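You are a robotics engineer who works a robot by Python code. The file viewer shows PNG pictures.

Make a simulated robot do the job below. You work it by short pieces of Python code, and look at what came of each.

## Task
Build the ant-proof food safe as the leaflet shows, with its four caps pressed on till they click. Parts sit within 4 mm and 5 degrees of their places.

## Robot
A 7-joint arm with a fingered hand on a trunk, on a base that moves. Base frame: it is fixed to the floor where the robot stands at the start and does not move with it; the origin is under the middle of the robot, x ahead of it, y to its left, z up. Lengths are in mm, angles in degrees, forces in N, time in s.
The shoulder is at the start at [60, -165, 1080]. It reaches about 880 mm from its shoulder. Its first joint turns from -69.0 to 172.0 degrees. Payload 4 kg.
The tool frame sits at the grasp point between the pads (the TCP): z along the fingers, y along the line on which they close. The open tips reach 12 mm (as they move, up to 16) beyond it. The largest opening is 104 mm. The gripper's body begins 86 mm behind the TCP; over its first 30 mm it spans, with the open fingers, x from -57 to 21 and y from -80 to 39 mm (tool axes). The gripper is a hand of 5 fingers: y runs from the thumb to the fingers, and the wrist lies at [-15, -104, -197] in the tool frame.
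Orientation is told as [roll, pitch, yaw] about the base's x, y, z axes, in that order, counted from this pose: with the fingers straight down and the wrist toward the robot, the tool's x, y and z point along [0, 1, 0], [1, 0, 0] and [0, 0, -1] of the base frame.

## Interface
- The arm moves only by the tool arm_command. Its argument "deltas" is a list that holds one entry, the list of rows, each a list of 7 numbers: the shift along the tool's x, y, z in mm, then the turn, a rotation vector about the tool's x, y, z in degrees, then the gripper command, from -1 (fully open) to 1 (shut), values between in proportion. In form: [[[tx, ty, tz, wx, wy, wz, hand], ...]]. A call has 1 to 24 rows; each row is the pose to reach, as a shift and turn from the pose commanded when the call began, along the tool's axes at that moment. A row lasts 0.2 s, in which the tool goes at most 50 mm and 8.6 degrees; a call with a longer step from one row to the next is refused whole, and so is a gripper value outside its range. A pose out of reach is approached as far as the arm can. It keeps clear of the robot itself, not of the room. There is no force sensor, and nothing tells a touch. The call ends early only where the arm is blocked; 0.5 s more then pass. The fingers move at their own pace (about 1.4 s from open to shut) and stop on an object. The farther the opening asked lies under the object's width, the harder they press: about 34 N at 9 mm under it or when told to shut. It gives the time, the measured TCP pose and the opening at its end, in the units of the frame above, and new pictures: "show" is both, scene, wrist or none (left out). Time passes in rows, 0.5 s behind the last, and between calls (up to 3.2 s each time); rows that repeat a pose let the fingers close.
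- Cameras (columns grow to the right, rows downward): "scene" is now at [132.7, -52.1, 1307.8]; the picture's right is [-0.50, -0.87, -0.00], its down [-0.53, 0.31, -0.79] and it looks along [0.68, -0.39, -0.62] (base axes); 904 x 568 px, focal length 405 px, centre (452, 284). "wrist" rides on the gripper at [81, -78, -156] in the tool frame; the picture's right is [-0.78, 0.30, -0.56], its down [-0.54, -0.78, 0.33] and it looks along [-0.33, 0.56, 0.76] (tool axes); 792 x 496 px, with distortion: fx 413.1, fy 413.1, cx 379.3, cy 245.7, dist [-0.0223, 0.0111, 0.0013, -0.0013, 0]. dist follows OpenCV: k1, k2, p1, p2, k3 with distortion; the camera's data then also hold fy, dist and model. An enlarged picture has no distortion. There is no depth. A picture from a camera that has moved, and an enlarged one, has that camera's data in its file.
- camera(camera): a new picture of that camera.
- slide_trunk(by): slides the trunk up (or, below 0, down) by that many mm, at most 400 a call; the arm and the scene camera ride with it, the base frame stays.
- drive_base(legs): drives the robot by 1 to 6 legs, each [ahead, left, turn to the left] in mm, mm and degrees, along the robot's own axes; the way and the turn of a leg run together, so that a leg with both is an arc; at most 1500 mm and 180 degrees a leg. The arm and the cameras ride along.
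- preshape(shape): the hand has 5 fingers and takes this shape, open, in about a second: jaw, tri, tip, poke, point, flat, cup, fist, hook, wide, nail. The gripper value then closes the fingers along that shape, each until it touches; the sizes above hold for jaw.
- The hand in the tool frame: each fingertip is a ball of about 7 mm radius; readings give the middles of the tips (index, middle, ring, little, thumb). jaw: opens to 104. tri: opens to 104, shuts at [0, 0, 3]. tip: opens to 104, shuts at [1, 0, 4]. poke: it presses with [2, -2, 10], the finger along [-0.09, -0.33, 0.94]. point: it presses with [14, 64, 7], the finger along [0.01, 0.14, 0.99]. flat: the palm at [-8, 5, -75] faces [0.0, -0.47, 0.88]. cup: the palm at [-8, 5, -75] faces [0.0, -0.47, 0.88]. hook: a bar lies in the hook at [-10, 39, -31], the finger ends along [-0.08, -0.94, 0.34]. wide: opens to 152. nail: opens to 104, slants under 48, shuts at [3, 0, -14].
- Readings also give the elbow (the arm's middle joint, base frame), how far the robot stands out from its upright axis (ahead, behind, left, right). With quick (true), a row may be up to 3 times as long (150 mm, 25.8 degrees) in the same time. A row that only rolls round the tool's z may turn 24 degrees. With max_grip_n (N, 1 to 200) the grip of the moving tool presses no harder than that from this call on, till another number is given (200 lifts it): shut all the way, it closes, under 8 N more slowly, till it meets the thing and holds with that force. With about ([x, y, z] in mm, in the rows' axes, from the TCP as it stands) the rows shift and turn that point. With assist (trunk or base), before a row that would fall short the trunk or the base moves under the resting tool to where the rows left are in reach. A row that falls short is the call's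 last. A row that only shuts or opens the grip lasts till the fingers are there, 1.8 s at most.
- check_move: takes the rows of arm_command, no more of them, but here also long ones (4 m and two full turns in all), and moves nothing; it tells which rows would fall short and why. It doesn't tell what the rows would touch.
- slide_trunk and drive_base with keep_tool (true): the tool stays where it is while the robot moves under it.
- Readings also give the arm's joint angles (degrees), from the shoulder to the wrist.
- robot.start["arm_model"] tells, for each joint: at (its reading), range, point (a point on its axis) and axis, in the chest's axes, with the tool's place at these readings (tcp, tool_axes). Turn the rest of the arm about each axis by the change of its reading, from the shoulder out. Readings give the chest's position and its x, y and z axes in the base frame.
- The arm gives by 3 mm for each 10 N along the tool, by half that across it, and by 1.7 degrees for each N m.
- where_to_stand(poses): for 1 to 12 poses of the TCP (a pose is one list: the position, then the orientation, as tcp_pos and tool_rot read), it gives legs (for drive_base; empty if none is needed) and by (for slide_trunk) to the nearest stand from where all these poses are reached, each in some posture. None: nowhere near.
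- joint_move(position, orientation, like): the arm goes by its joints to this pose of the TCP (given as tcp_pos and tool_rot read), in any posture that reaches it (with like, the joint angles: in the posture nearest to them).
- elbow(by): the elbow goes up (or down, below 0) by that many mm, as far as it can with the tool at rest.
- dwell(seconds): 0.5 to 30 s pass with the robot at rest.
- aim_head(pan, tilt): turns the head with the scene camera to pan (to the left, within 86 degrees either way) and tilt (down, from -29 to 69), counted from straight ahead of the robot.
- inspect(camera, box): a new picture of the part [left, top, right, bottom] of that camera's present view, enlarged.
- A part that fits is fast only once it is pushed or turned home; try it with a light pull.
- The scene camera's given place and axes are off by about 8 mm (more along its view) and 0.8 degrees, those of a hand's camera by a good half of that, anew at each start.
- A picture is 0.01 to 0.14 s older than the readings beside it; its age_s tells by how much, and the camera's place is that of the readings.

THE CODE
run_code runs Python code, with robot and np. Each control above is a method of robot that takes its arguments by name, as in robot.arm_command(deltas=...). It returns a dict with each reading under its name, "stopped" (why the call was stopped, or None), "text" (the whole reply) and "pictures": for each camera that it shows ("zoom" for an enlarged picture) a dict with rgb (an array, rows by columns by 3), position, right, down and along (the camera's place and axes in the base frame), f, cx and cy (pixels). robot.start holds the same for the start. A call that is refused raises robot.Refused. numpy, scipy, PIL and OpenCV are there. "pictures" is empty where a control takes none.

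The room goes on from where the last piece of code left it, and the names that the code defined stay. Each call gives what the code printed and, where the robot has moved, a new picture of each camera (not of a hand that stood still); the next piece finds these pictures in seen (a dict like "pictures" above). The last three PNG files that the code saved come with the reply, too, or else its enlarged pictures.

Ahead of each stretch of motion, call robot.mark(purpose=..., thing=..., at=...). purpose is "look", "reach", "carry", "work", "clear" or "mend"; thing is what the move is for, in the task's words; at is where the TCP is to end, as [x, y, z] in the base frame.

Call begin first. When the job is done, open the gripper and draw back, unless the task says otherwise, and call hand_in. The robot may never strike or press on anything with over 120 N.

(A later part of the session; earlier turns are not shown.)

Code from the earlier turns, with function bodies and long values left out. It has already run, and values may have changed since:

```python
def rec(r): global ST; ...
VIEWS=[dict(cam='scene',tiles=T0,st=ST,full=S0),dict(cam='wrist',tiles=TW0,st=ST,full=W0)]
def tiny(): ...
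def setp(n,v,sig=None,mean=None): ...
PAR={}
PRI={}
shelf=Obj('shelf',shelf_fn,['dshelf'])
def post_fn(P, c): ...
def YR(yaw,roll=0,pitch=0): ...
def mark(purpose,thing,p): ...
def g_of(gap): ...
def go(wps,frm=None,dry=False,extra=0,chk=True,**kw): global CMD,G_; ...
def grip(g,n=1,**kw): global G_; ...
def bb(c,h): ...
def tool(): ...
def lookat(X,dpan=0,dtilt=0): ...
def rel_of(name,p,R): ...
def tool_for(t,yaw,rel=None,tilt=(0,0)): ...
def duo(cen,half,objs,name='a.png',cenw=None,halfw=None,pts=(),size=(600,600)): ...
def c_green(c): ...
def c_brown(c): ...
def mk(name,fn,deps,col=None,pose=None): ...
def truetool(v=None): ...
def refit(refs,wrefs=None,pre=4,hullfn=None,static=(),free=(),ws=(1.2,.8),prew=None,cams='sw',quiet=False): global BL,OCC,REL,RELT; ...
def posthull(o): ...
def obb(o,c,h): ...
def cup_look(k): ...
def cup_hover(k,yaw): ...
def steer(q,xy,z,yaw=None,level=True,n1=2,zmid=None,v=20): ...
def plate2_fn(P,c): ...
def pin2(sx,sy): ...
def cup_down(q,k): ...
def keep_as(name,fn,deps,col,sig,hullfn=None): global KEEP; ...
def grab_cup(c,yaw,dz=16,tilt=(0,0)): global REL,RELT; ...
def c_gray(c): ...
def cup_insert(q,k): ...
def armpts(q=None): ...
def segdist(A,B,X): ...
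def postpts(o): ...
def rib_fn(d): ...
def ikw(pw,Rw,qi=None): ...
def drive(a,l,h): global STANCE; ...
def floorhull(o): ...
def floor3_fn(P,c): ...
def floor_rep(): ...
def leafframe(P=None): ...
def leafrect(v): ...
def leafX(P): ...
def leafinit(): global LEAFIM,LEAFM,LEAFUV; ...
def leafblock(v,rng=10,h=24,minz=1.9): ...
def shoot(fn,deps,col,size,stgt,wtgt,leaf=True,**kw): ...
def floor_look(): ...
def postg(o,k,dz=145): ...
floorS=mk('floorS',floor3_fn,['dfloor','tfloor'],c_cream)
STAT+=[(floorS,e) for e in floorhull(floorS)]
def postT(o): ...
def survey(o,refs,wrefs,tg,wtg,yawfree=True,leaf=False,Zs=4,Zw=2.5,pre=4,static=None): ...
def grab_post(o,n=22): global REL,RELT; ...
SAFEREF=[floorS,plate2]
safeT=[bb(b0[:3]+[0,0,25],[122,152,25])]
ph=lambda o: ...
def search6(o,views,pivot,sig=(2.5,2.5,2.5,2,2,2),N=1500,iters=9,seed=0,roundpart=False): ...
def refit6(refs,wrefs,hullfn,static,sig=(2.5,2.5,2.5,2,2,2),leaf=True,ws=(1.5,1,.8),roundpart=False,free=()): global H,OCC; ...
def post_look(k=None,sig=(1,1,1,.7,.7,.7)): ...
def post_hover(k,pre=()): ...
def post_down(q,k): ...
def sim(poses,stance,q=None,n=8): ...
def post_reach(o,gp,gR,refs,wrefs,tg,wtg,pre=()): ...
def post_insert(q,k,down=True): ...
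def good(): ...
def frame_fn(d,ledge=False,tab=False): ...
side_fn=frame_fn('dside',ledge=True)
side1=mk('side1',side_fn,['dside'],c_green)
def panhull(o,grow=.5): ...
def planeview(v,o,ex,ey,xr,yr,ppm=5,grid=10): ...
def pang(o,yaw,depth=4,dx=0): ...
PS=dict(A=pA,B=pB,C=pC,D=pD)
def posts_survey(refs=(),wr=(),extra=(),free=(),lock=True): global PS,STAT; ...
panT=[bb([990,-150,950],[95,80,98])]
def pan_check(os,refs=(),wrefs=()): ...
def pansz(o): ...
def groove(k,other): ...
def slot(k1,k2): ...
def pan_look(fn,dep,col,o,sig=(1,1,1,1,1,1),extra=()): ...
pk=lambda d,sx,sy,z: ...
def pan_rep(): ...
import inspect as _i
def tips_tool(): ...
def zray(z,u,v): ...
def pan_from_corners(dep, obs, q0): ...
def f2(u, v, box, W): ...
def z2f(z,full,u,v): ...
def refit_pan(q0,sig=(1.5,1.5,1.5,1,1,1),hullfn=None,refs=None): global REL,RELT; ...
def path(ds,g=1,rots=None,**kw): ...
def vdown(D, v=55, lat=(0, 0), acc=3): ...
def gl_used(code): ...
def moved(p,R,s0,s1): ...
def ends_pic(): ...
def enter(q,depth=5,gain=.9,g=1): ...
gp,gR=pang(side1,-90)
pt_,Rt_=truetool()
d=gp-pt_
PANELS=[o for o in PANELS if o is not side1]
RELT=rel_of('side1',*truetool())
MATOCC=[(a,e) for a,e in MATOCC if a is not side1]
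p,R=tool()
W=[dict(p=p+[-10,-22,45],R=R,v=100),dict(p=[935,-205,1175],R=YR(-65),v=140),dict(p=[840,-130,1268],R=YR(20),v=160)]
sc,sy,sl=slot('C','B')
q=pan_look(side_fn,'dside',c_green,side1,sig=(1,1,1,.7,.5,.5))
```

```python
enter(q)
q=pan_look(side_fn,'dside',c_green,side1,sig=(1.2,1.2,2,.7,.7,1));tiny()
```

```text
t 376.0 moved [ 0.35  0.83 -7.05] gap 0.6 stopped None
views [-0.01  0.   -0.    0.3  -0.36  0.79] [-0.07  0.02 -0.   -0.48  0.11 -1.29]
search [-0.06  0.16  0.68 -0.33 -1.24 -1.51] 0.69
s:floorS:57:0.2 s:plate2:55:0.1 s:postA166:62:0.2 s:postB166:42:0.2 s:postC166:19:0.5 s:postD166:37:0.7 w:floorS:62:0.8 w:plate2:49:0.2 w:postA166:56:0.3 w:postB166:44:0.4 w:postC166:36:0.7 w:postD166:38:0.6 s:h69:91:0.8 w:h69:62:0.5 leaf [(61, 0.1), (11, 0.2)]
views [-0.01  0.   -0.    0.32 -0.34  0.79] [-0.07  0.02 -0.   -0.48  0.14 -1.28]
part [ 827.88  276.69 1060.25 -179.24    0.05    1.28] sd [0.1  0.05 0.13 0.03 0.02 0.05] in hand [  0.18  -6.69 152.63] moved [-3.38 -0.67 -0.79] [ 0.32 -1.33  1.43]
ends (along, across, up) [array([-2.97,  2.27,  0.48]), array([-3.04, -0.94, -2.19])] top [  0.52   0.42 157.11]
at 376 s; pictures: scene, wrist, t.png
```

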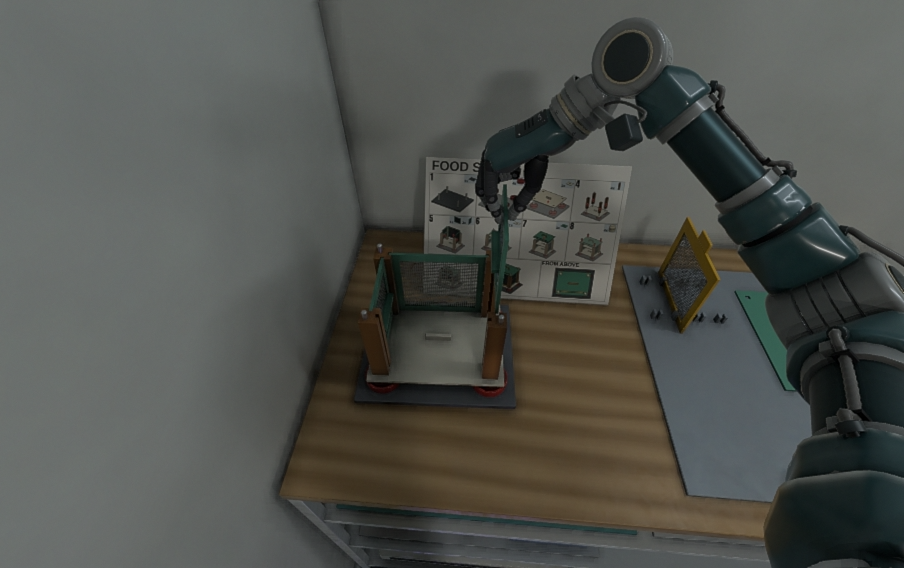

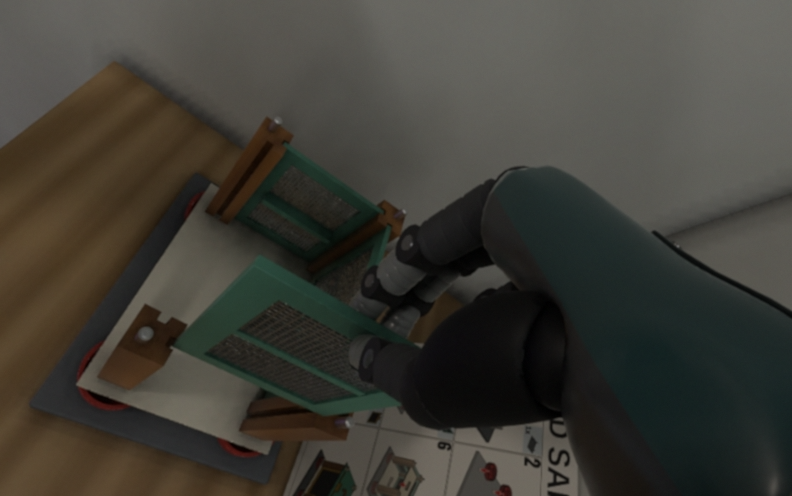

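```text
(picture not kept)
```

```python
ends_pic();print(np.array(ST['fingertips'])[[0,1,4]].tolist())
for k in 'BC': print(k,PAR[PS[k].name],groove(k,'B' if k=='C' else 'C'))
print(PAR[PS['C'].deps[0]],PS['C'].deps)
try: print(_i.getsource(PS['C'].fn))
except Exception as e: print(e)
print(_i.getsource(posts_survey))
```

```text
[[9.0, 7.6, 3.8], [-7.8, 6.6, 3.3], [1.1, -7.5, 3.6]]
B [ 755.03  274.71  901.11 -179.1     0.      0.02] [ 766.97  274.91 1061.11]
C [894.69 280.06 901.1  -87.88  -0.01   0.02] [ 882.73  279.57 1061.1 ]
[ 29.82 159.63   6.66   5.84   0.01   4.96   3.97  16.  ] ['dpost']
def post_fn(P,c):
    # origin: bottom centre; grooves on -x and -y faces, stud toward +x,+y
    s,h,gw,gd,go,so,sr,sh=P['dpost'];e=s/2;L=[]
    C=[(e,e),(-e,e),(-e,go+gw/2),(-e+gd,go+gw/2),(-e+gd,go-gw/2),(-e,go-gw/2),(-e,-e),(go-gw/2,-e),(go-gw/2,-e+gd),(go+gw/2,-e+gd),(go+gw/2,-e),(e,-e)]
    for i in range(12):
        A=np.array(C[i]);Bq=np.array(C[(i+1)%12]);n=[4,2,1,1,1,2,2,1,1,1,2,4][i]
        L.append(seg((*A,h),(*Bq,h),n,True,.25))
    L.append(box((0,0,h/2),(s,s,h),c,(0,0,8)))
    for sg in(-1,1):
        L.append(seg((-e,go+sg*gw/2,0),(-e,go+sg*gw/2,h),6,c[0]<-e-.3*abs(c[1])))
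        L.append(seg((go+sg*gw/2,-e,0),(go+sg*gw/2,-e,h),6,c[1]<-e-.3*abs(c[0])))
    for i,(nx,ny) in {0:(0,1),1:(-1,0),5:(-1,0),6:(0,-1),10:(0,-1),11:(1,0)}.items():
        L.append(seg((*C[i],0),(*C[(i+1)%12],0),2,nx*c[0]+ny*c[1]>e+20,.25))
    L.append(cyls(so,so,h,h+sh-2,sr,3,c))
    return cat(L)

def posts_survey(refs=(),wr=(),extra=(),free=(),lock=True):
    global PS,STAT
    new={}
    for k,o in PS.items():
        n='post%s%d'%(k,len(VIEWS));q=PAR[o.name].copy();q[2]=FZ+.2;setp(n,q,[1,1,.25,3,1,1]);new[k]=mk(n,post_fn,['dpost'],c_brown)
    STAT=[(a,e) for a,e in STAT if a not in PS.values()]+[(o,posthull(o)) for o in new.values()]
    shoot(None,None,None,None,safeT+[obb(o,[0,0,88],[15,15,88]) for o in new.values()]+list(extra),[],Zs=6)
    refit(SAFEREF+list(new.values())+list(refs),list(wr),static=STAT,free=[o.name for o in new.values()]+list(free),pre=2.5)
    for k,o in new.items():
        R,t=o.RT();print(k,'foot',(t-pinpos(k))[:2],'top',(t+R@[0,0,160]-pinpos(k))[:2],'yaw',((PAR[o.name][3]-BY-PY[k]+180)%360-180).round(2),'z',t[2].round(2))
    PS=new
at 376 s; pictures: a.png, b.png
```

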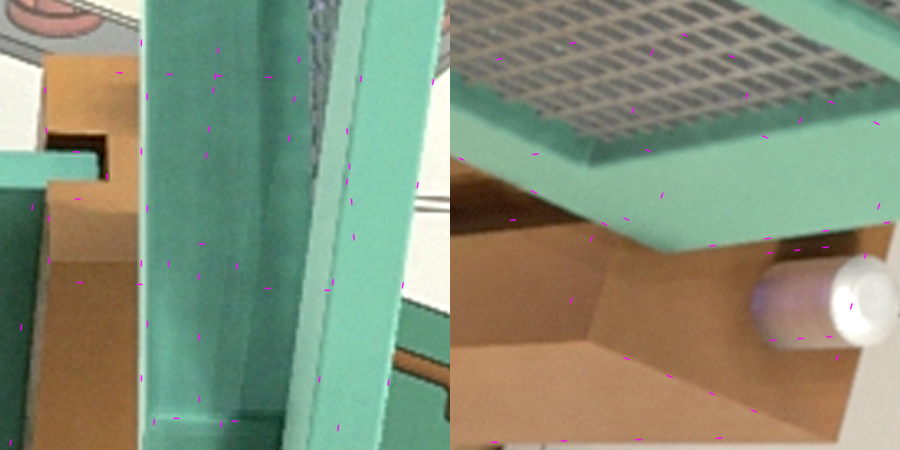

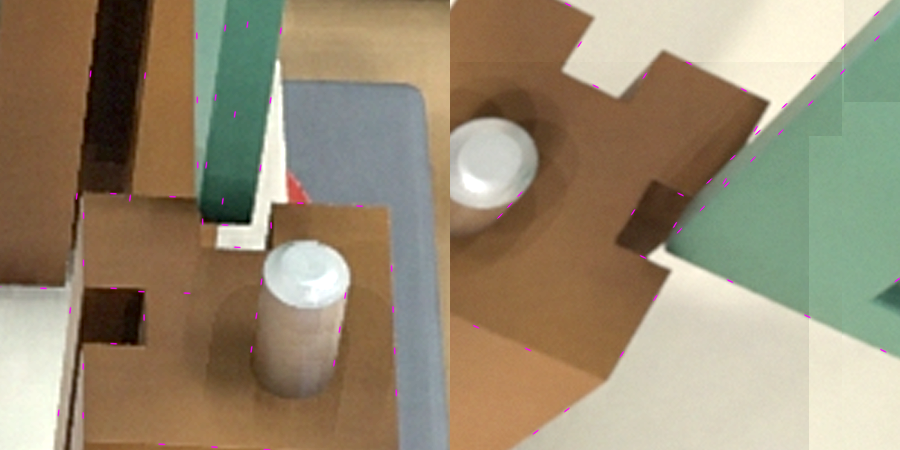

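```python
mark('mend','side panel',tool()[0]+[0,0,9])
path([[0,0,3],[0,0,7],[0,0,10.5]])
def pan_look2(fn,dep,col,o,ks,sig=(1,1,1,1,1,1),again=False):
    """as pan_look, but the two posts ks are measured anew in the same pictures"""
    global PS,STAT,sc,sy,sl
    new=dict(PS)
    for k in ks:
        n='post%s%d_%d'%(k,len(VIEWS),len(PAR));x=PAR[PS[k].name].copy();setp(n,x,[.3,.3,.15,1.5,.5,.5]);new[k]=mk(n,post_fn,['dpost'],c_brown)
    STAT=[(a,e) for a,e in STAT if a not in PS.values()]+[(x,posthull(x)) for x in new.values()]
    old=PS;PS=new;ps=list(PS.values())
    if not again: shoot(fn,[dep],col,pansz(o),safeT+[obb(x,[0,0,150],[15,15,28]) for x in ps],[obb(PS[k],[0,0,150],[15,15,28]) for k in ks]+[obb(floorS,[0,0,0],[125,95,0])],Zs=6,Zw=3.5)
    q=refit6(SAFEREF+ps,None,panhull,STAT,sig,free=[new[k].name for k in ks])
    for k in ks:
        R,t=new[k].RT();R_,t_=old[k].RT();print(k,'top moved',(t+R@[0,0,160]-t_-R_@[0,0,160]).round(2),'yaw',(PAR[new[k].name][3]-PAR[old[k].name][3]).round(2))
    sc,sy,sl=slot(*ks);print('slot',sc,sy,sl);pan_rep();return q
q=pan_look2(side_fn,'dside',c_green,side1,'CB',sig=(2,2,1.5,1.5,1,1))
ends_pic()
```

```text
t 377.0 moved [-0.97 -1.35  8.75] gap 0.5 stopped None
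views [ 0.   -0.01  0.01  0.56 -0.14  0.2 ] [ 0.07  0.05 -0.02 -0.09 -0.41  0.43]
search [ 0.03  0.25 -0.65 -0.08  1.3  -0.21] 0.7
s:floorS:56:0.3 s:plate2:55:0.2 s:postA166:62:0.2 s:postB180_323:42:0.2 s:postC180_322:20:0.3 s:postD166:37:0.2 w:floorS:62:0.8 w:plate2:49:0.2 w:postA166:56:0.4 w:postB180_323:42:0.1 w:postC180_322:42:0.1 w:postD166:37:0.3 s:h70:94:0.9 w:h70:62:0.5 leaf [(63, 0.2), (13, 0.2)]
views [ 0.   -0.01  0.01  0.51 -0.18  0.21] [ 0.1   0.05 -0.01 -0.02 -0.2   0.53]
part [ 823.91  277.18 1067.56 -179.42    0.13   -0.15] sd [0.12 0.06 0.14 0.03 0.02 0.05] in hand [  3.68  -6.67 153.24] moved [3.5  0.01 0.61] [0.05 1.37 0.22]
C top moved [-0.04  0.09  0.03] yaw 0.23
B top moved [ 0.09  0.01 -0.05] yaw 0.43
slot [ 824.88  277.3  1061.09] -177.7178549569501 121.72242335572928
ends (along, across, up) [array([1.  , 1.86, 6.31]), array([ 0.95, -1.68,  6.62])] top [  0.55  -0.26 164.46]
at 377 s; pictures: scene, wrist, a.png, b.png
```

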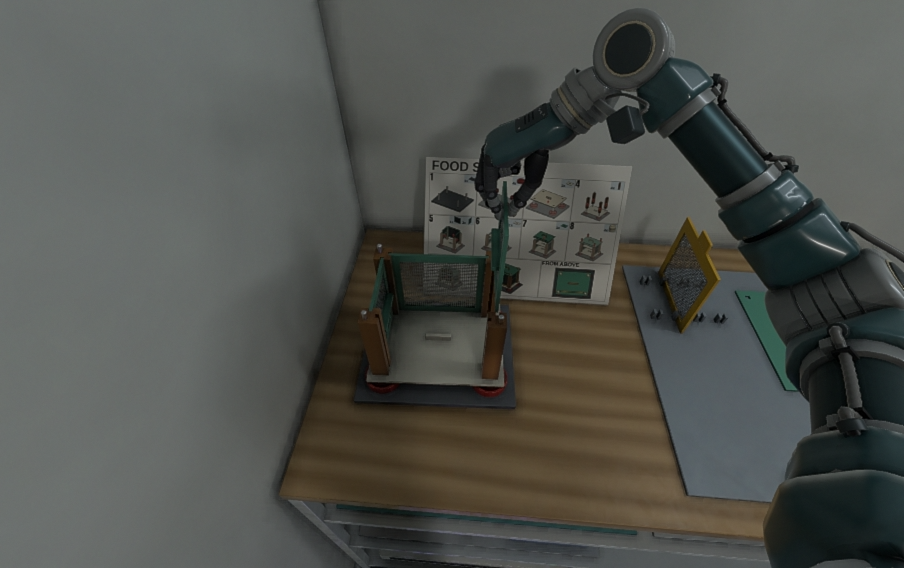

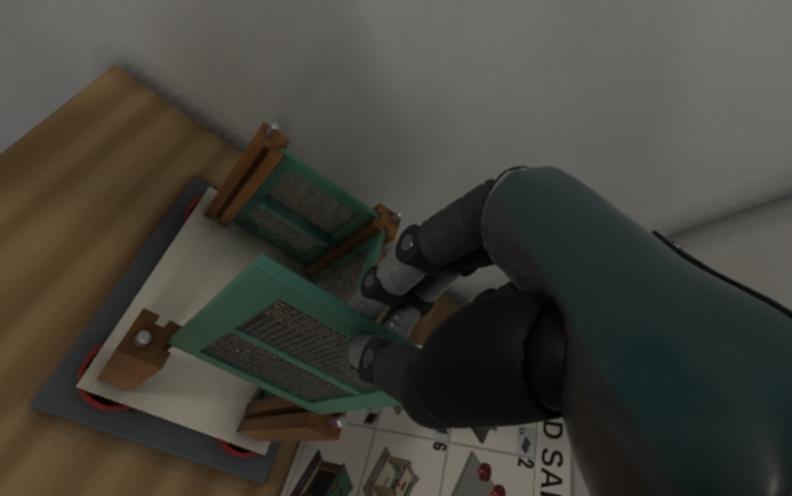

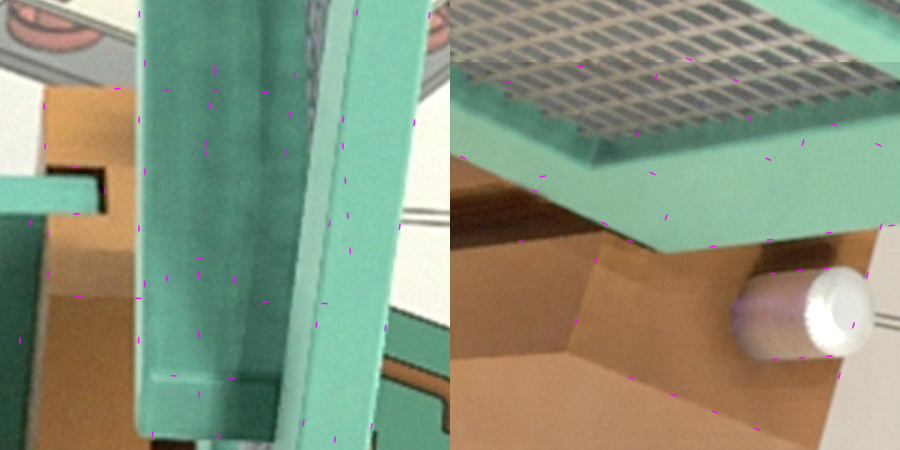

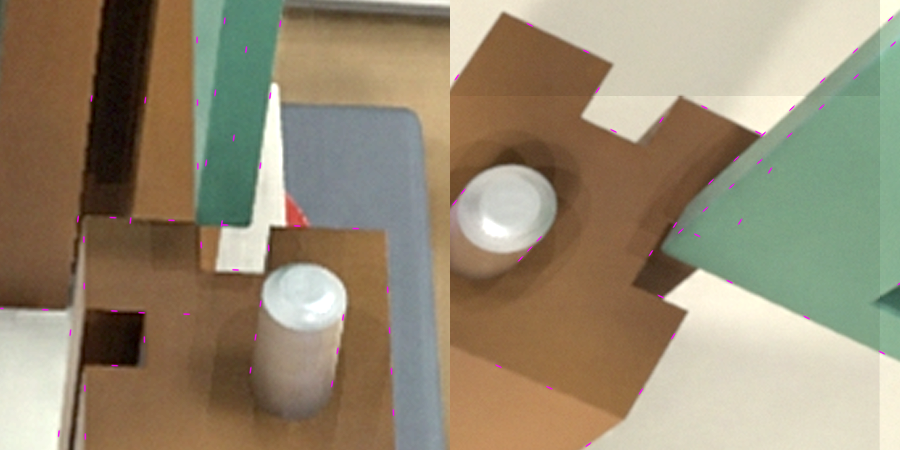

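```python
PRI['dside']=(PAR['dside'].copy(),np.array([.4,.3,.4,.7,.7,.01,1,1,1,.5]))
q=refit6(SAFEREF+list(PS.values()),None,panhull,STAT,(.5,.5,.5,.3,.3,.3),free=['dside']);pan_rep();print(PAR['dside'])
def align(q,h_end,gain=.9,g=1):
    d=gain*(sc[:2]-q[:2]);dy=gain*(((sy-q[3]+180)%360)-180);dz=sc[2]+h_end-q[2]
    path([[d[0]*f,d[1]*f,dz*z] for f,z in((.6,.2),(1,.5),(1,.8),(1,1))],rots=[[0,0,dy*f] for f in(.6,1,1,1)],g=g)
align(q,2.2)
q=pan_look2(side_fn,'dside',c_green,side1,'CB',sig=(1,1,1,1,.5,.5))
ends_pic()
```

```text
views [ 0.   -0.01  0.01  0.53 -0.15  0.22] [ 0.09  0.03 -0.02  0.06 -0.3   0.53]
search [-0.06 -0.02 -0.09 -0.02 -0.06 -0.09] 0.7
s:floorS:56:0.3 s:plate2:55:0.2 s:postA166:62:0.2 s:postB180_323:42:0.2 s:postC180_322:20:0.2 s:postD166:37:0.2 w:floorS:62:0.6 w:plate2:49:0.2 w:postA166:56:0.4 w:postB180_323:42:0.1 w:postC180_322:42:0.1 w:postD166:37:0.3 s:h70:95:0.4 w:h70:62:0.3 leaf [(63, 0.2), (13, 0.1)]
views [ 0.   -0.01  0.01  0.53 -0.14  0.22] [ 0.09  0.03 -0.02  0.06 -0.29  0.52]
part [ 823.94  277.29 1067.27 -179.46    0.13   -0.12] sd [0.12 0.05 0.23 0.03 0.02 0.05] in hand [  3.66  -6.58 153.59] moved [-0.02  0.1   0.35] [-0.01 -0.03  0.04]
ends (along, across, up) [array([0.97, 1.79, 6.04]), array([ 0.91, -1.83,  6.3 ])] top [  0.59  -0.38 164.17]
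[119.44   5.48 158.49  17.58  15.4   16.    85.1   10.95  83.06   6.17]
t 378.0 moved [ 1.3   0.41 -4.95] gap 0.5 stopped None
views [ 0.01  0.    0.01  0.27 -0.09  0.11] [ 0.08  0.05  0.01  1.33 -0.5  -0.7 ]
search [-0.09 -0.02  0.29  0.09 -0.02  0.06] 0.67
s:floorS:56:0.3 s:plate2:55:0.2 s:postA166:62:0.2 s:postB182_328:42:0.2 s:postC182_327:20:0.2 s:postD166:37:0.2 w:floorS:62:0.6 w:plate2:49:0.2 w:postA166:56:0.3 w:postB182_328:43:0.2 w:postC182_327:43:0.2 w:postD166:36:0.3 s:h71:89:0.3 w:h71:62:0.3 leaf [(61, 0.1), (13, 0.1)]
views [ 0.01  0.    0.01  0.23 -0.08  0.15] [ 0.07  0.04  0.    1.46 -0.57 -0.71]
part [ 825.45  277.95 1064.19 -178.16   -0.04   -0.23] sd [0.12 0.05 0.14 0.03 0.02 0.05] in hand [  3.69  -6.32 153.54] moved [ 0.03  0.26 -0.05] [-0.11  0.   -0.02]
C top moved [ 0.11  0.03 -0.01] yaw 0.04
B top moved [ 0.03  0.03 -0.05] yaw -0.08
slot [ 824.95  277.32 1061.07] -177.7195222333373 121.81163088771014
ends (along, across, up) [array([-0.52, -0.14,  2.88]), array([-0.52, -1.06,  3.35])] top [ -1.14  -0.49 161.12]
at 378 s; pictures: scene, wrist, a.png, b.png
```

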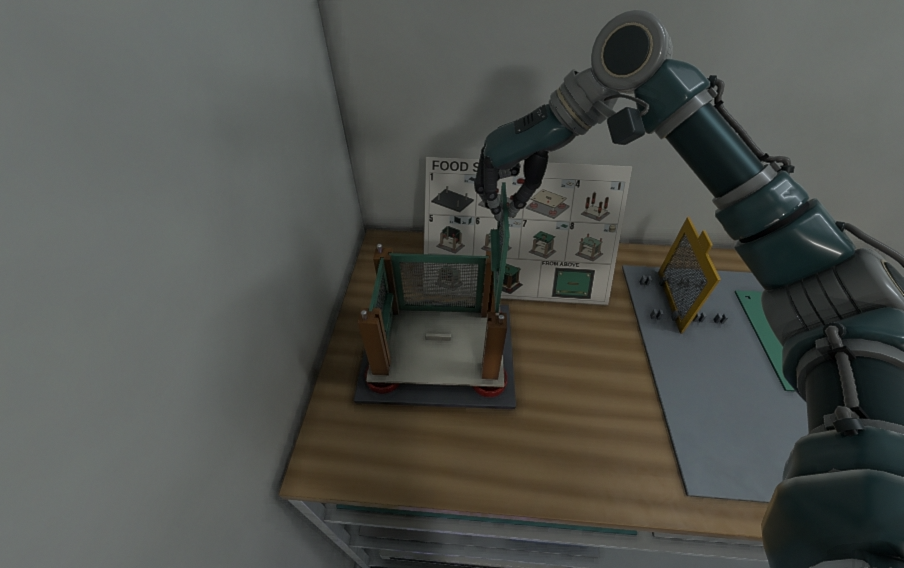

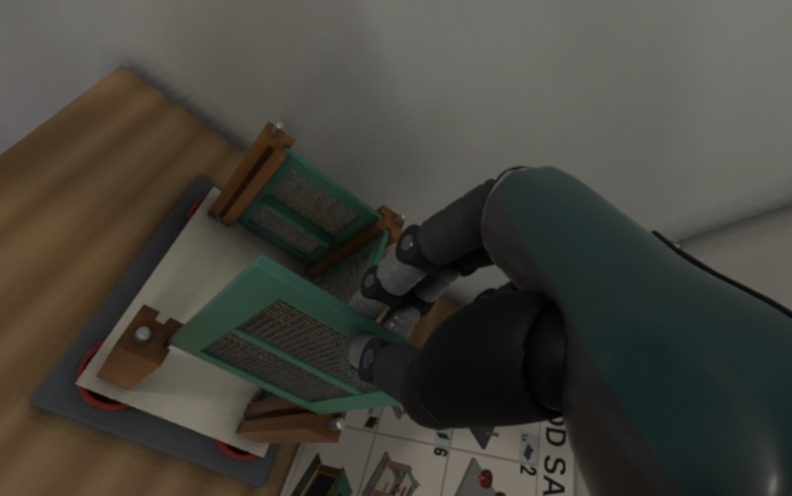

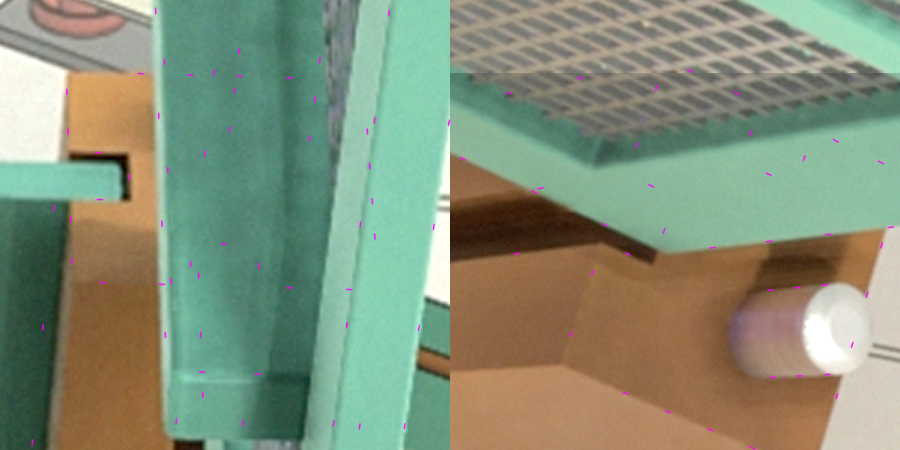

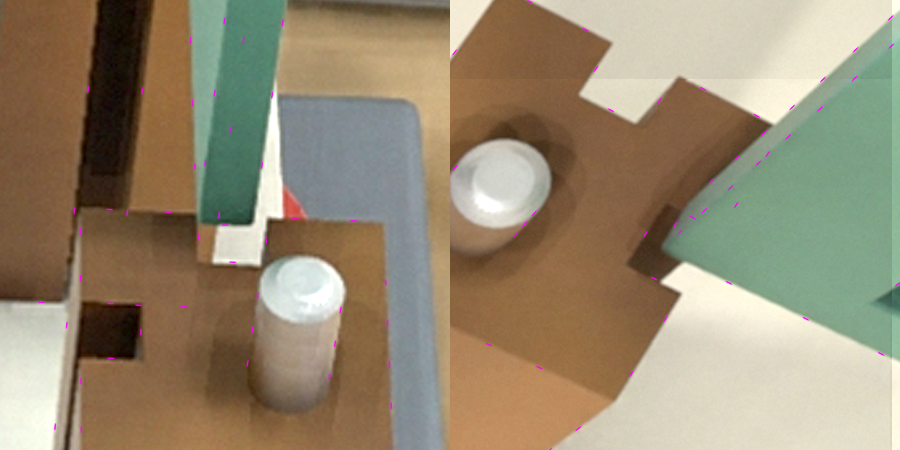

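```python
align(q,1.0,gain=.85)
q=pan_look2(side_fn,'dside',c_green,side1,'CB',sig=(1,1,1,1,.5,.5));tiny()
```

```text
t 379.1 moved [-0.3  -2.16 -1.26] gap 0.0 stopped None
views [ 0.01 -0.    0.    0.37 -0.06  0.1 ] [ 0.    0.09  0.07  0.45 -0.71  0.9 ]
search [-0.21  0.13 -0.32 -0.55 -0.38  0.78] 0.68
s:floorS:55:0.3 s:plate2:54:0.2 s:postA166:62:0.2 s:postB184_333:39:0.3 s:postC184_332:23:0.2 s:postD166:36:0.3 w:floorS:62:0.6 w:plate2:49:0.1 w:postA166:56:0.3 w:postB184_333:42:0.2 w:postC184_332:42:0.1 w:postD166:35:0.3 s:h72:89:0.4 w:h72:62:0.3 leaf [(61, 0.2), (12, 0.1)]
views [ 0.01 -0.    0.    0.37 -0.03  0.12] [-0.01  0.08  0.07  0.53 -0.8   0.93]
part [ 825.57  275.24 1060.89 -176.89    0.47   -0.05] sd [0.12 0.05 0.14 0.03 0.02 0.05] in hand [  2.98  -7.66 153.87] moved [-0.7  -1.34  0.33] [ 0.53 -0.24 -0.81]
C top moved [-0.03  0.03  0.02] yaw -0.02
B top moved [ 0.    0.02 -0.02] yaw 0.08
slot [ 824.93  277.36 1061.07] -177.72047296934127 121.77960696305347
ends (along, across, up) [array([-0.54,  1.27, -0.22]), array([-0.56,  3.  , -0.13])] top [ -0.66   0.85 157.82]
at 379 s; pictures: scene, wrist, t.png
```

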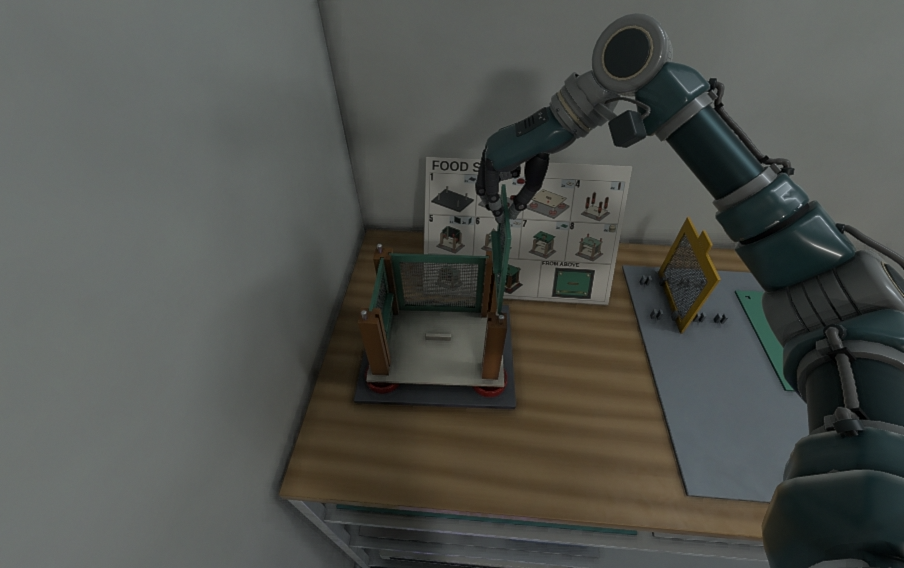

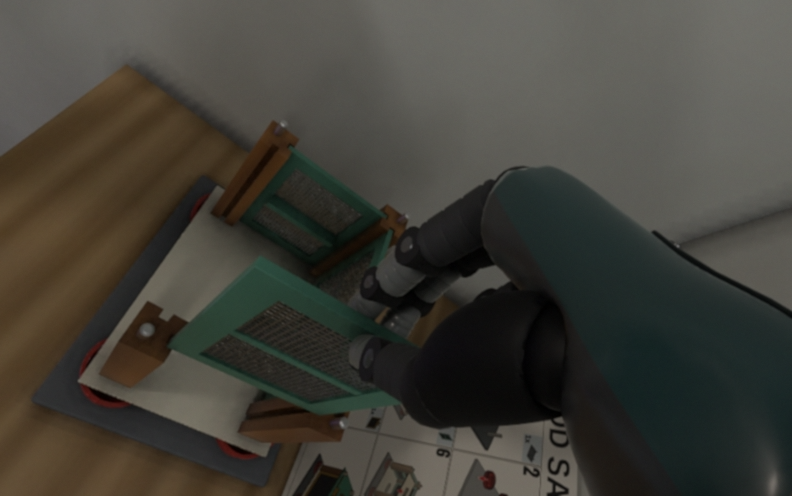

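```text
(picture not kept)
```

```python
path([[0,0,3.5],[-0.2,0.8,7],[-0.4,1.7,8.5],[-0.4,1.7,7],[-0.4,1.7,5.2]],rots=[[0,0,0],[0,0,-.2],[0,0,-.5],[0,0,-.5],[0,0,-.5]])
q=pan_look2(side_fn,'dside',c_green,side1,'CB',sig=(1.2,1.2,1.2,1,.6,.5));tiny()
```

```text
t 380.4 moved [1.27 3.57 4.41] gap 0.0 stopped None
views [ 0.01  0.    0.01  0.23 -0.04  0.17] [ 0.02  0.01  0.06  0.07 -0.29 -0.73]
search [-0.03  0.01 -0.03 -0.06  0.1   0.09] 0.67
s:floorS:54:0.3 s:plate2:55:0.2 s:postA166:62:0.2 s:postB186_338:41:0.2 s:postC186_337:22:0.3 s:postD166:37:0.3 w:floorS:62:0.6 w:plate2:49:0.2 w:postA166:56:0.3 w:postB186_338:44:0.2 w:postC186_337:42:0.1 w:postD166:38:0.3 s:h73:89:0.4 w:h73:64:0.3 leaf [(61, 0.2), (13, 0.1)]
views [ 0.01  0.    0.01  0.28 -0.07  0.17] [ 0.03 -0.    0.05  0.12 -0.24 -0.74]
part [ 827.14  276.13 1066.01 -177.22    0.93    0.31] sd [0.12 0.05 0.14 0.03 0.02 0.04] in hand [  3.08  -7.65 153.86] moved [ 0.09  0.   -0.01] [ 0.    0.07 -0.12]
C top moved [-0.03 -0.02  0.01] yaw 0.02
B top moved [ 0.03 -0.03  0.  ] yaw -0.05
slot [ 824.94  277.32 1061.07] -177.71170051487672 121.7173729654886
ends (along, across, up) [array([-2.15,  0.76,  5.26]), array([-2.16,  1.79,  4.61])] top [ -1.27  -1.29 162.92]
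at 380 s; pictures: scene, wrist, t.png
```

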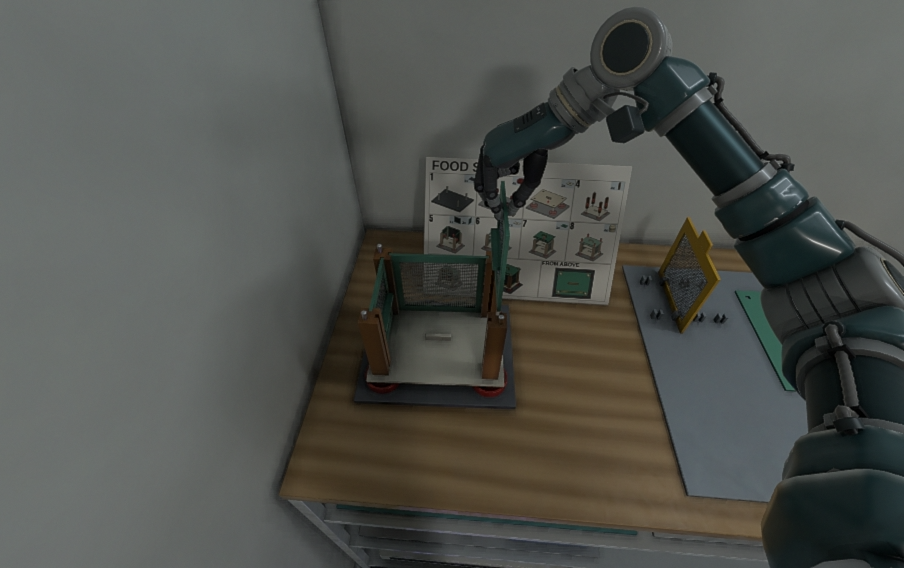

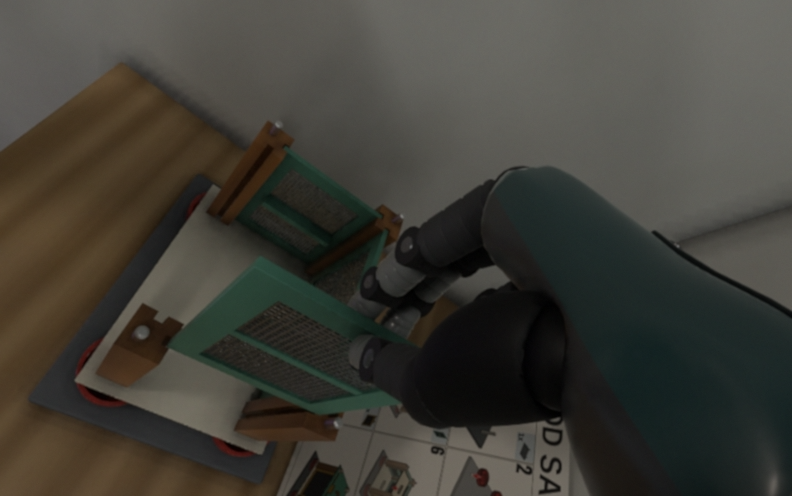

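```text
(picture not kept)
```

```python
def align(q,h_end,gain=.9,g=1,bias=(0,0)):
    d=gain*(sc[:2]+np.array(bias)-q[:2]);dy=gain*(((sy-q[3]+180)%360)-180);dz=sc[2]+h_end-q[2]
    path([[d[0]*f,d[1]*f,dz*z] for f,z in((.6,.2),(1,.5),(1,.8),(1,1))],rots=[[0,0,dy*f] for f in(.6,1,1,1)],g=g);print('cmd',d,dz,dy)
align(q,2.8,gain=.85,bias=(0,.25))
q=pan_look2(side_fn,'dside',c_green,side1,'CB',sig=(1,1,1,1,.5,.5));tiny()
```

```text
t 381.3 moved [-1.34  0.38 -1.68] gap 0.0 stopped None
cmd [-1.87  1.22] -2.1385348787030125 -0.41503790050442857
views [ 0.01  0.    0.01  0.25 -0.08  0.08] [ 0.06  0.    0.08 -0.81 -0.35 -0.59]
search [-0.25  0.01  0.04 -0.05 -0.14 -0.  ] 0.67
s:floorS:54:0.3 s:plate2:55:0.2 s:postA166:62:0.2 s:postB188_343:41:0.2 s:postC188_342:20:0.2 s:postD166:37:0.2 w:floorS:62:0.5 w:plate2:49:0.2 w:postA166:56:0.4 w:postB188_343:42:0.2 w:postC188_342:42:0.1 w:postD166:37:0.3 s:h74:88:0.4 w:h74:62:0.3 leaf [(61, 0.2), (14, 0.1)]
views [ 0.01  0.    0.01  0.27 -0.04  0.1 ] [ 0.05 -0.01  0.08 -0.72 -0.39 -0.59]
part [ 824.96  276.44 1063.82 -177.78    0.96    0.31] sd [0.12 0.05 0.15 0.03 0.02 0.05] in hand [  3.08  -7.81 153.81] moved [ 0.01 -0.16 -0.06] [ 0.06 -0.03  0.02]
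C top moved [ 0.01 -0.01 -0.01] yaw -0.03
B top moved [ 0.01 -0.01 -0.02] yaw -0.06
slot [ 824.95  277.31 1061.06] -177.7018792168153 121.71253646534491
ends (along, across, up) [array([0.02, 0.95, 3.09]), array([0.02, 0.79, 2.44])] top [  0.88  -1.78 160.74]
at 381 s; pictures: scene, wrist, t.png
```

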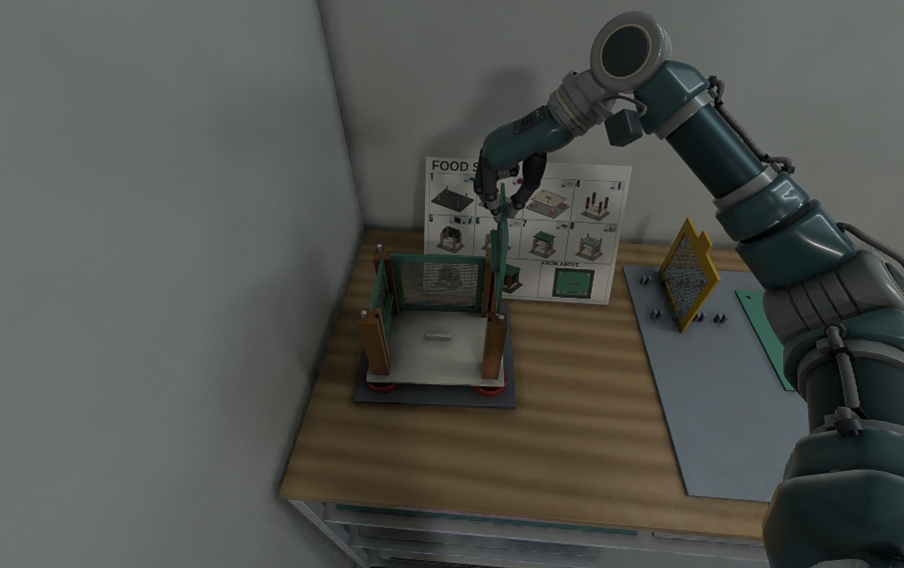

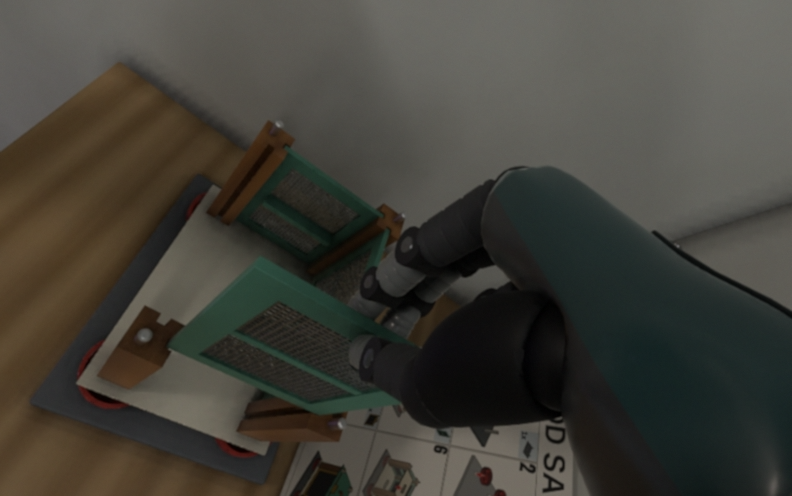

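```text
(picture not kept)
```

```python
path([[0,.6,-.5],[0,1.05,-1.1]])
q=pan_look2(side_fn,'dside',c_green,side1,'CB',sig=(1,1,1,1,.5,.5));tiny()
```

```text
t 381.8 moved [-1.14 -0.1  -1.15] gap 0.0 stopped None
views [ 0.01  0.    0.01  0.35 -0.07  0.13] [ 0.15 -0.02  0.05  0.3  -0.46 -0.11]
search [-0.2   0.07 -0.22 -0.01 -0.11  0.  ] 0.69
s:floorS:56:0.3 s:plate2:55:0.2 s:postA166:62:0.2 s:postB190_348:40:0.2 s:postC190_347:19:0.2 s:postD166:37:0.2 w:floorS:62:0.5 w:plate2:49:0.2 w:postA166:56:0.3 w:postB190_348:43:0.2 w:postC190_347:44:0.1 w:postD166:38:0.3 s:h75:89:0.4 w:h75:61:0.3 leaf [(61, 0.2), (13, 0.2)]
views [ 0.02 -0.    0.01  0.42 -0.    0.12] [ 0.14 -0.03  0.05  0.41 -0.55 -0.08]
part [ 824.49  277.32 1063.13 -177.79    0.93    0.26] sd [0.12 0.05 0.14 0.03 0.02 0.05] in hand [  3.17  -7.81 153.7 ] moved [ 0.09  0.01 -0.1 ] [-0.03  0.04  0.03]
C top moved [ 0.02  0.01 -0.01] yaw 0.06
B top moved [-0.01  0.01 -0.01] yaw -0.02
slot [ 824.96  277.31 1061.05] -177.7049873029807 121.73841041655132
ends (along, across, up) [array([0.47, 0.07, 2.35]), array([ 0.47, -0.11,  1.81])] top [  1.18  -2.58 160.05]
at 382 s; pictures: scene, wrist, t.png
```

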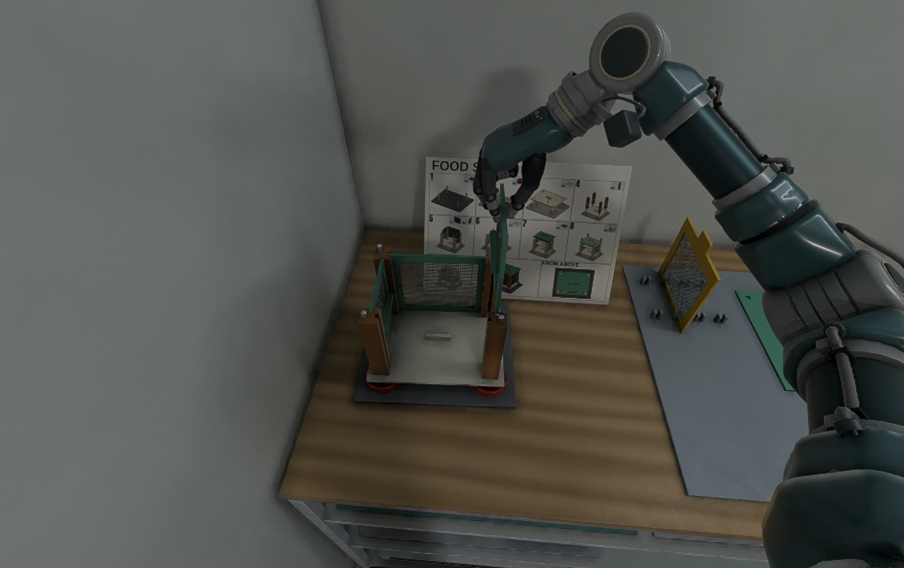

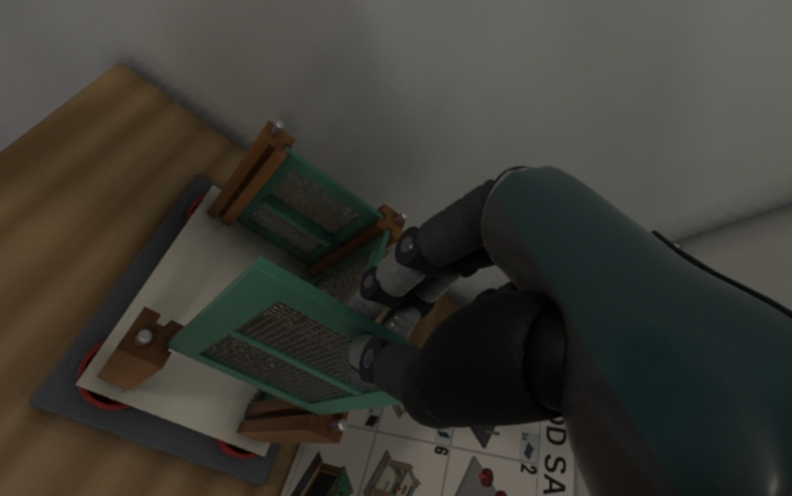

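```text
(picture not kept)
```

```python
mark('carry','side panel',sc+[0,0,-6])
path([[0.05,.2,-1.5],[0.1,.3,-3.5],[0.1,.3,-6]])
q=pan_look2(side_fn,'dside',c_green,side1,'CB',sig=(1.2,1.2,1.5,1,.7,.7));tiny()
```

```text
t 382.9 moved [-0.49  0.53 -6.03] gap 0.0 stopped None
views [ 0.02  0.    0.01  0.23 -0.03  0.11] [ 0.03  0.07  0.08  0.79 -0.25 -0.11]
search [ 0.14  0.07 -0.33 -0.03  0.11 -0.05] 0.68
s:floorS:56:0.3 s:plate2:55:0.2 s:postA166:62:0.2 s:postB192_353:40:0.2 s:postC192_352:19:0.2 s:postD166:37:0.2 w:floorS:62:0.5 w:plate2:49:0.2 w:postA166:57:0.3 w:postB192_353:43:0.2 w:postC192_352:44:0.2 w:postD166:35:0.4 s:h76:92:0.5 w:h76:62:0.3 leaf [(59, 0.2), (13, 0.1)]
views [ 0.02 -0.    0.01  0.28 -0.01  0.11] [ 0.02  0.06  0.08  0.9  -0.29 -0.1 ]
part [ 824.77  277.47 1057.27 -177.8     0.97    0.19] sd [0.12 0.05 0.14 0.03 0.02 0.05] in hand [  3.2   -7.86 153.82] moved [ 0.03 -0.06  0.11] [ 0.04  0.04 -0.  ]
C top moved [ 0.03  0.01 -0.04] yaw -0.01
B top moved [ 0.01 -0.    0.  ] yaw 0.06
slot [ 824.98  277.32 1061.03] -177.7058687644625 121.75251339944988
ends (along, across, up) [array([ 0.2 , -0.05, -3.56]), array([ 0.2 , -0.25, -3.96])] top [  0.73  -2.83 154.21]
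at 383 s; pictures: scene, wrist, t.png
```

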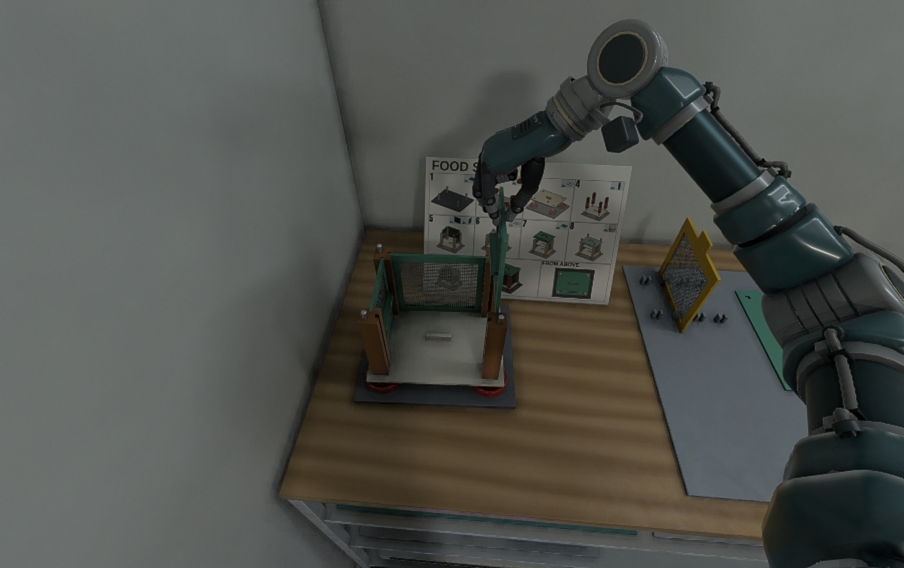

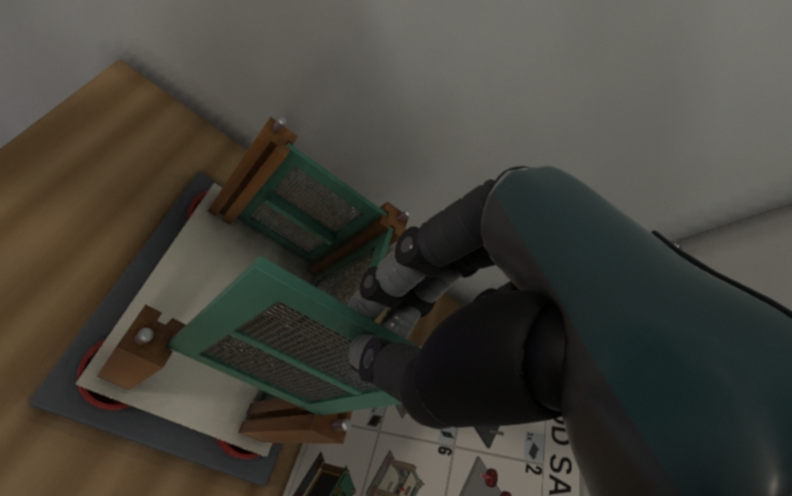

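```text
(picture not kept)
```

```python
ds=vdown(-155.8,60);n=len(ds);f=np.clip(np.arange(1,n+1)/6,0,1)
path([[0.7*x,-2.5*x,d[2]] for d,x in zip(ds,f)],rots=[[.9*x,0,0] for x in f])
q=pan_look(side_fn,'dside',c_green,side1,sig=(.7,.7,1.5,.4,.4,.4))
duo(sc+[0,0,-70],130,[H]+list(PS.values()),cenw=sc+[0,0,-60],halfw=130)
print(PAR['dshelf'],PAR['shelf'] if 'shelf' in PAR else shelf.name)
```

```text
t 386.3 moved [  -0.01   -0.66 -155.81] gap 0.0 stopped None
views [-0.02 -0.02  0.    0.65 -0.4   0.32] [ 0.3   0.12 -0.04 -0.59  1.44 -0.06]
search [ 0.06  0.7  -0.74 -0.54 -0.35  0.31] 0.63
s:floorS:57:0.2 s:plate2:55:0.2 s:postA166:62:0.3 s:postB192_353:44:2.0 s:postC192_352:7:2.2 s:postD166:37:0.3 w:floorS:62:1.2 w:plate2:48:0.6 w:postA166:47:0.5 w:postB192_353:45:0.6 w:postC192_352:11:1.0 w:postD166:38:0.7 s:h77:37:0.6 w:h77:21:0.5 leaf [(44, 0.1)]
views [-0.02 -0.02  0.    0.65 -0.39  0.32] [ 0.27  0.1  -0.05 -0.48  1.34 -0.14]
part [ 825.66  278.23  899.41 -177.41    0.4     0.63] sd [0.28 0.19 0.15 0.08 0.07 0.14] in hand [  1.26  -9.19 154.72] moved [-1.94 -1.32  0.91] [ 0.75 -0.64 -0.33]
ends (along, across, up) [array([  -0.71,   -1.19, -160.96]), array([  -0.72,   -0.56, -162.28])] top [ 1.02 -1.98 -3.63]
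[189.54 106.59] [ 654.63 -398.39  862.77   93.55    0.      0.  ]
at 386 s; pictures: scene, wrist, a.png
```

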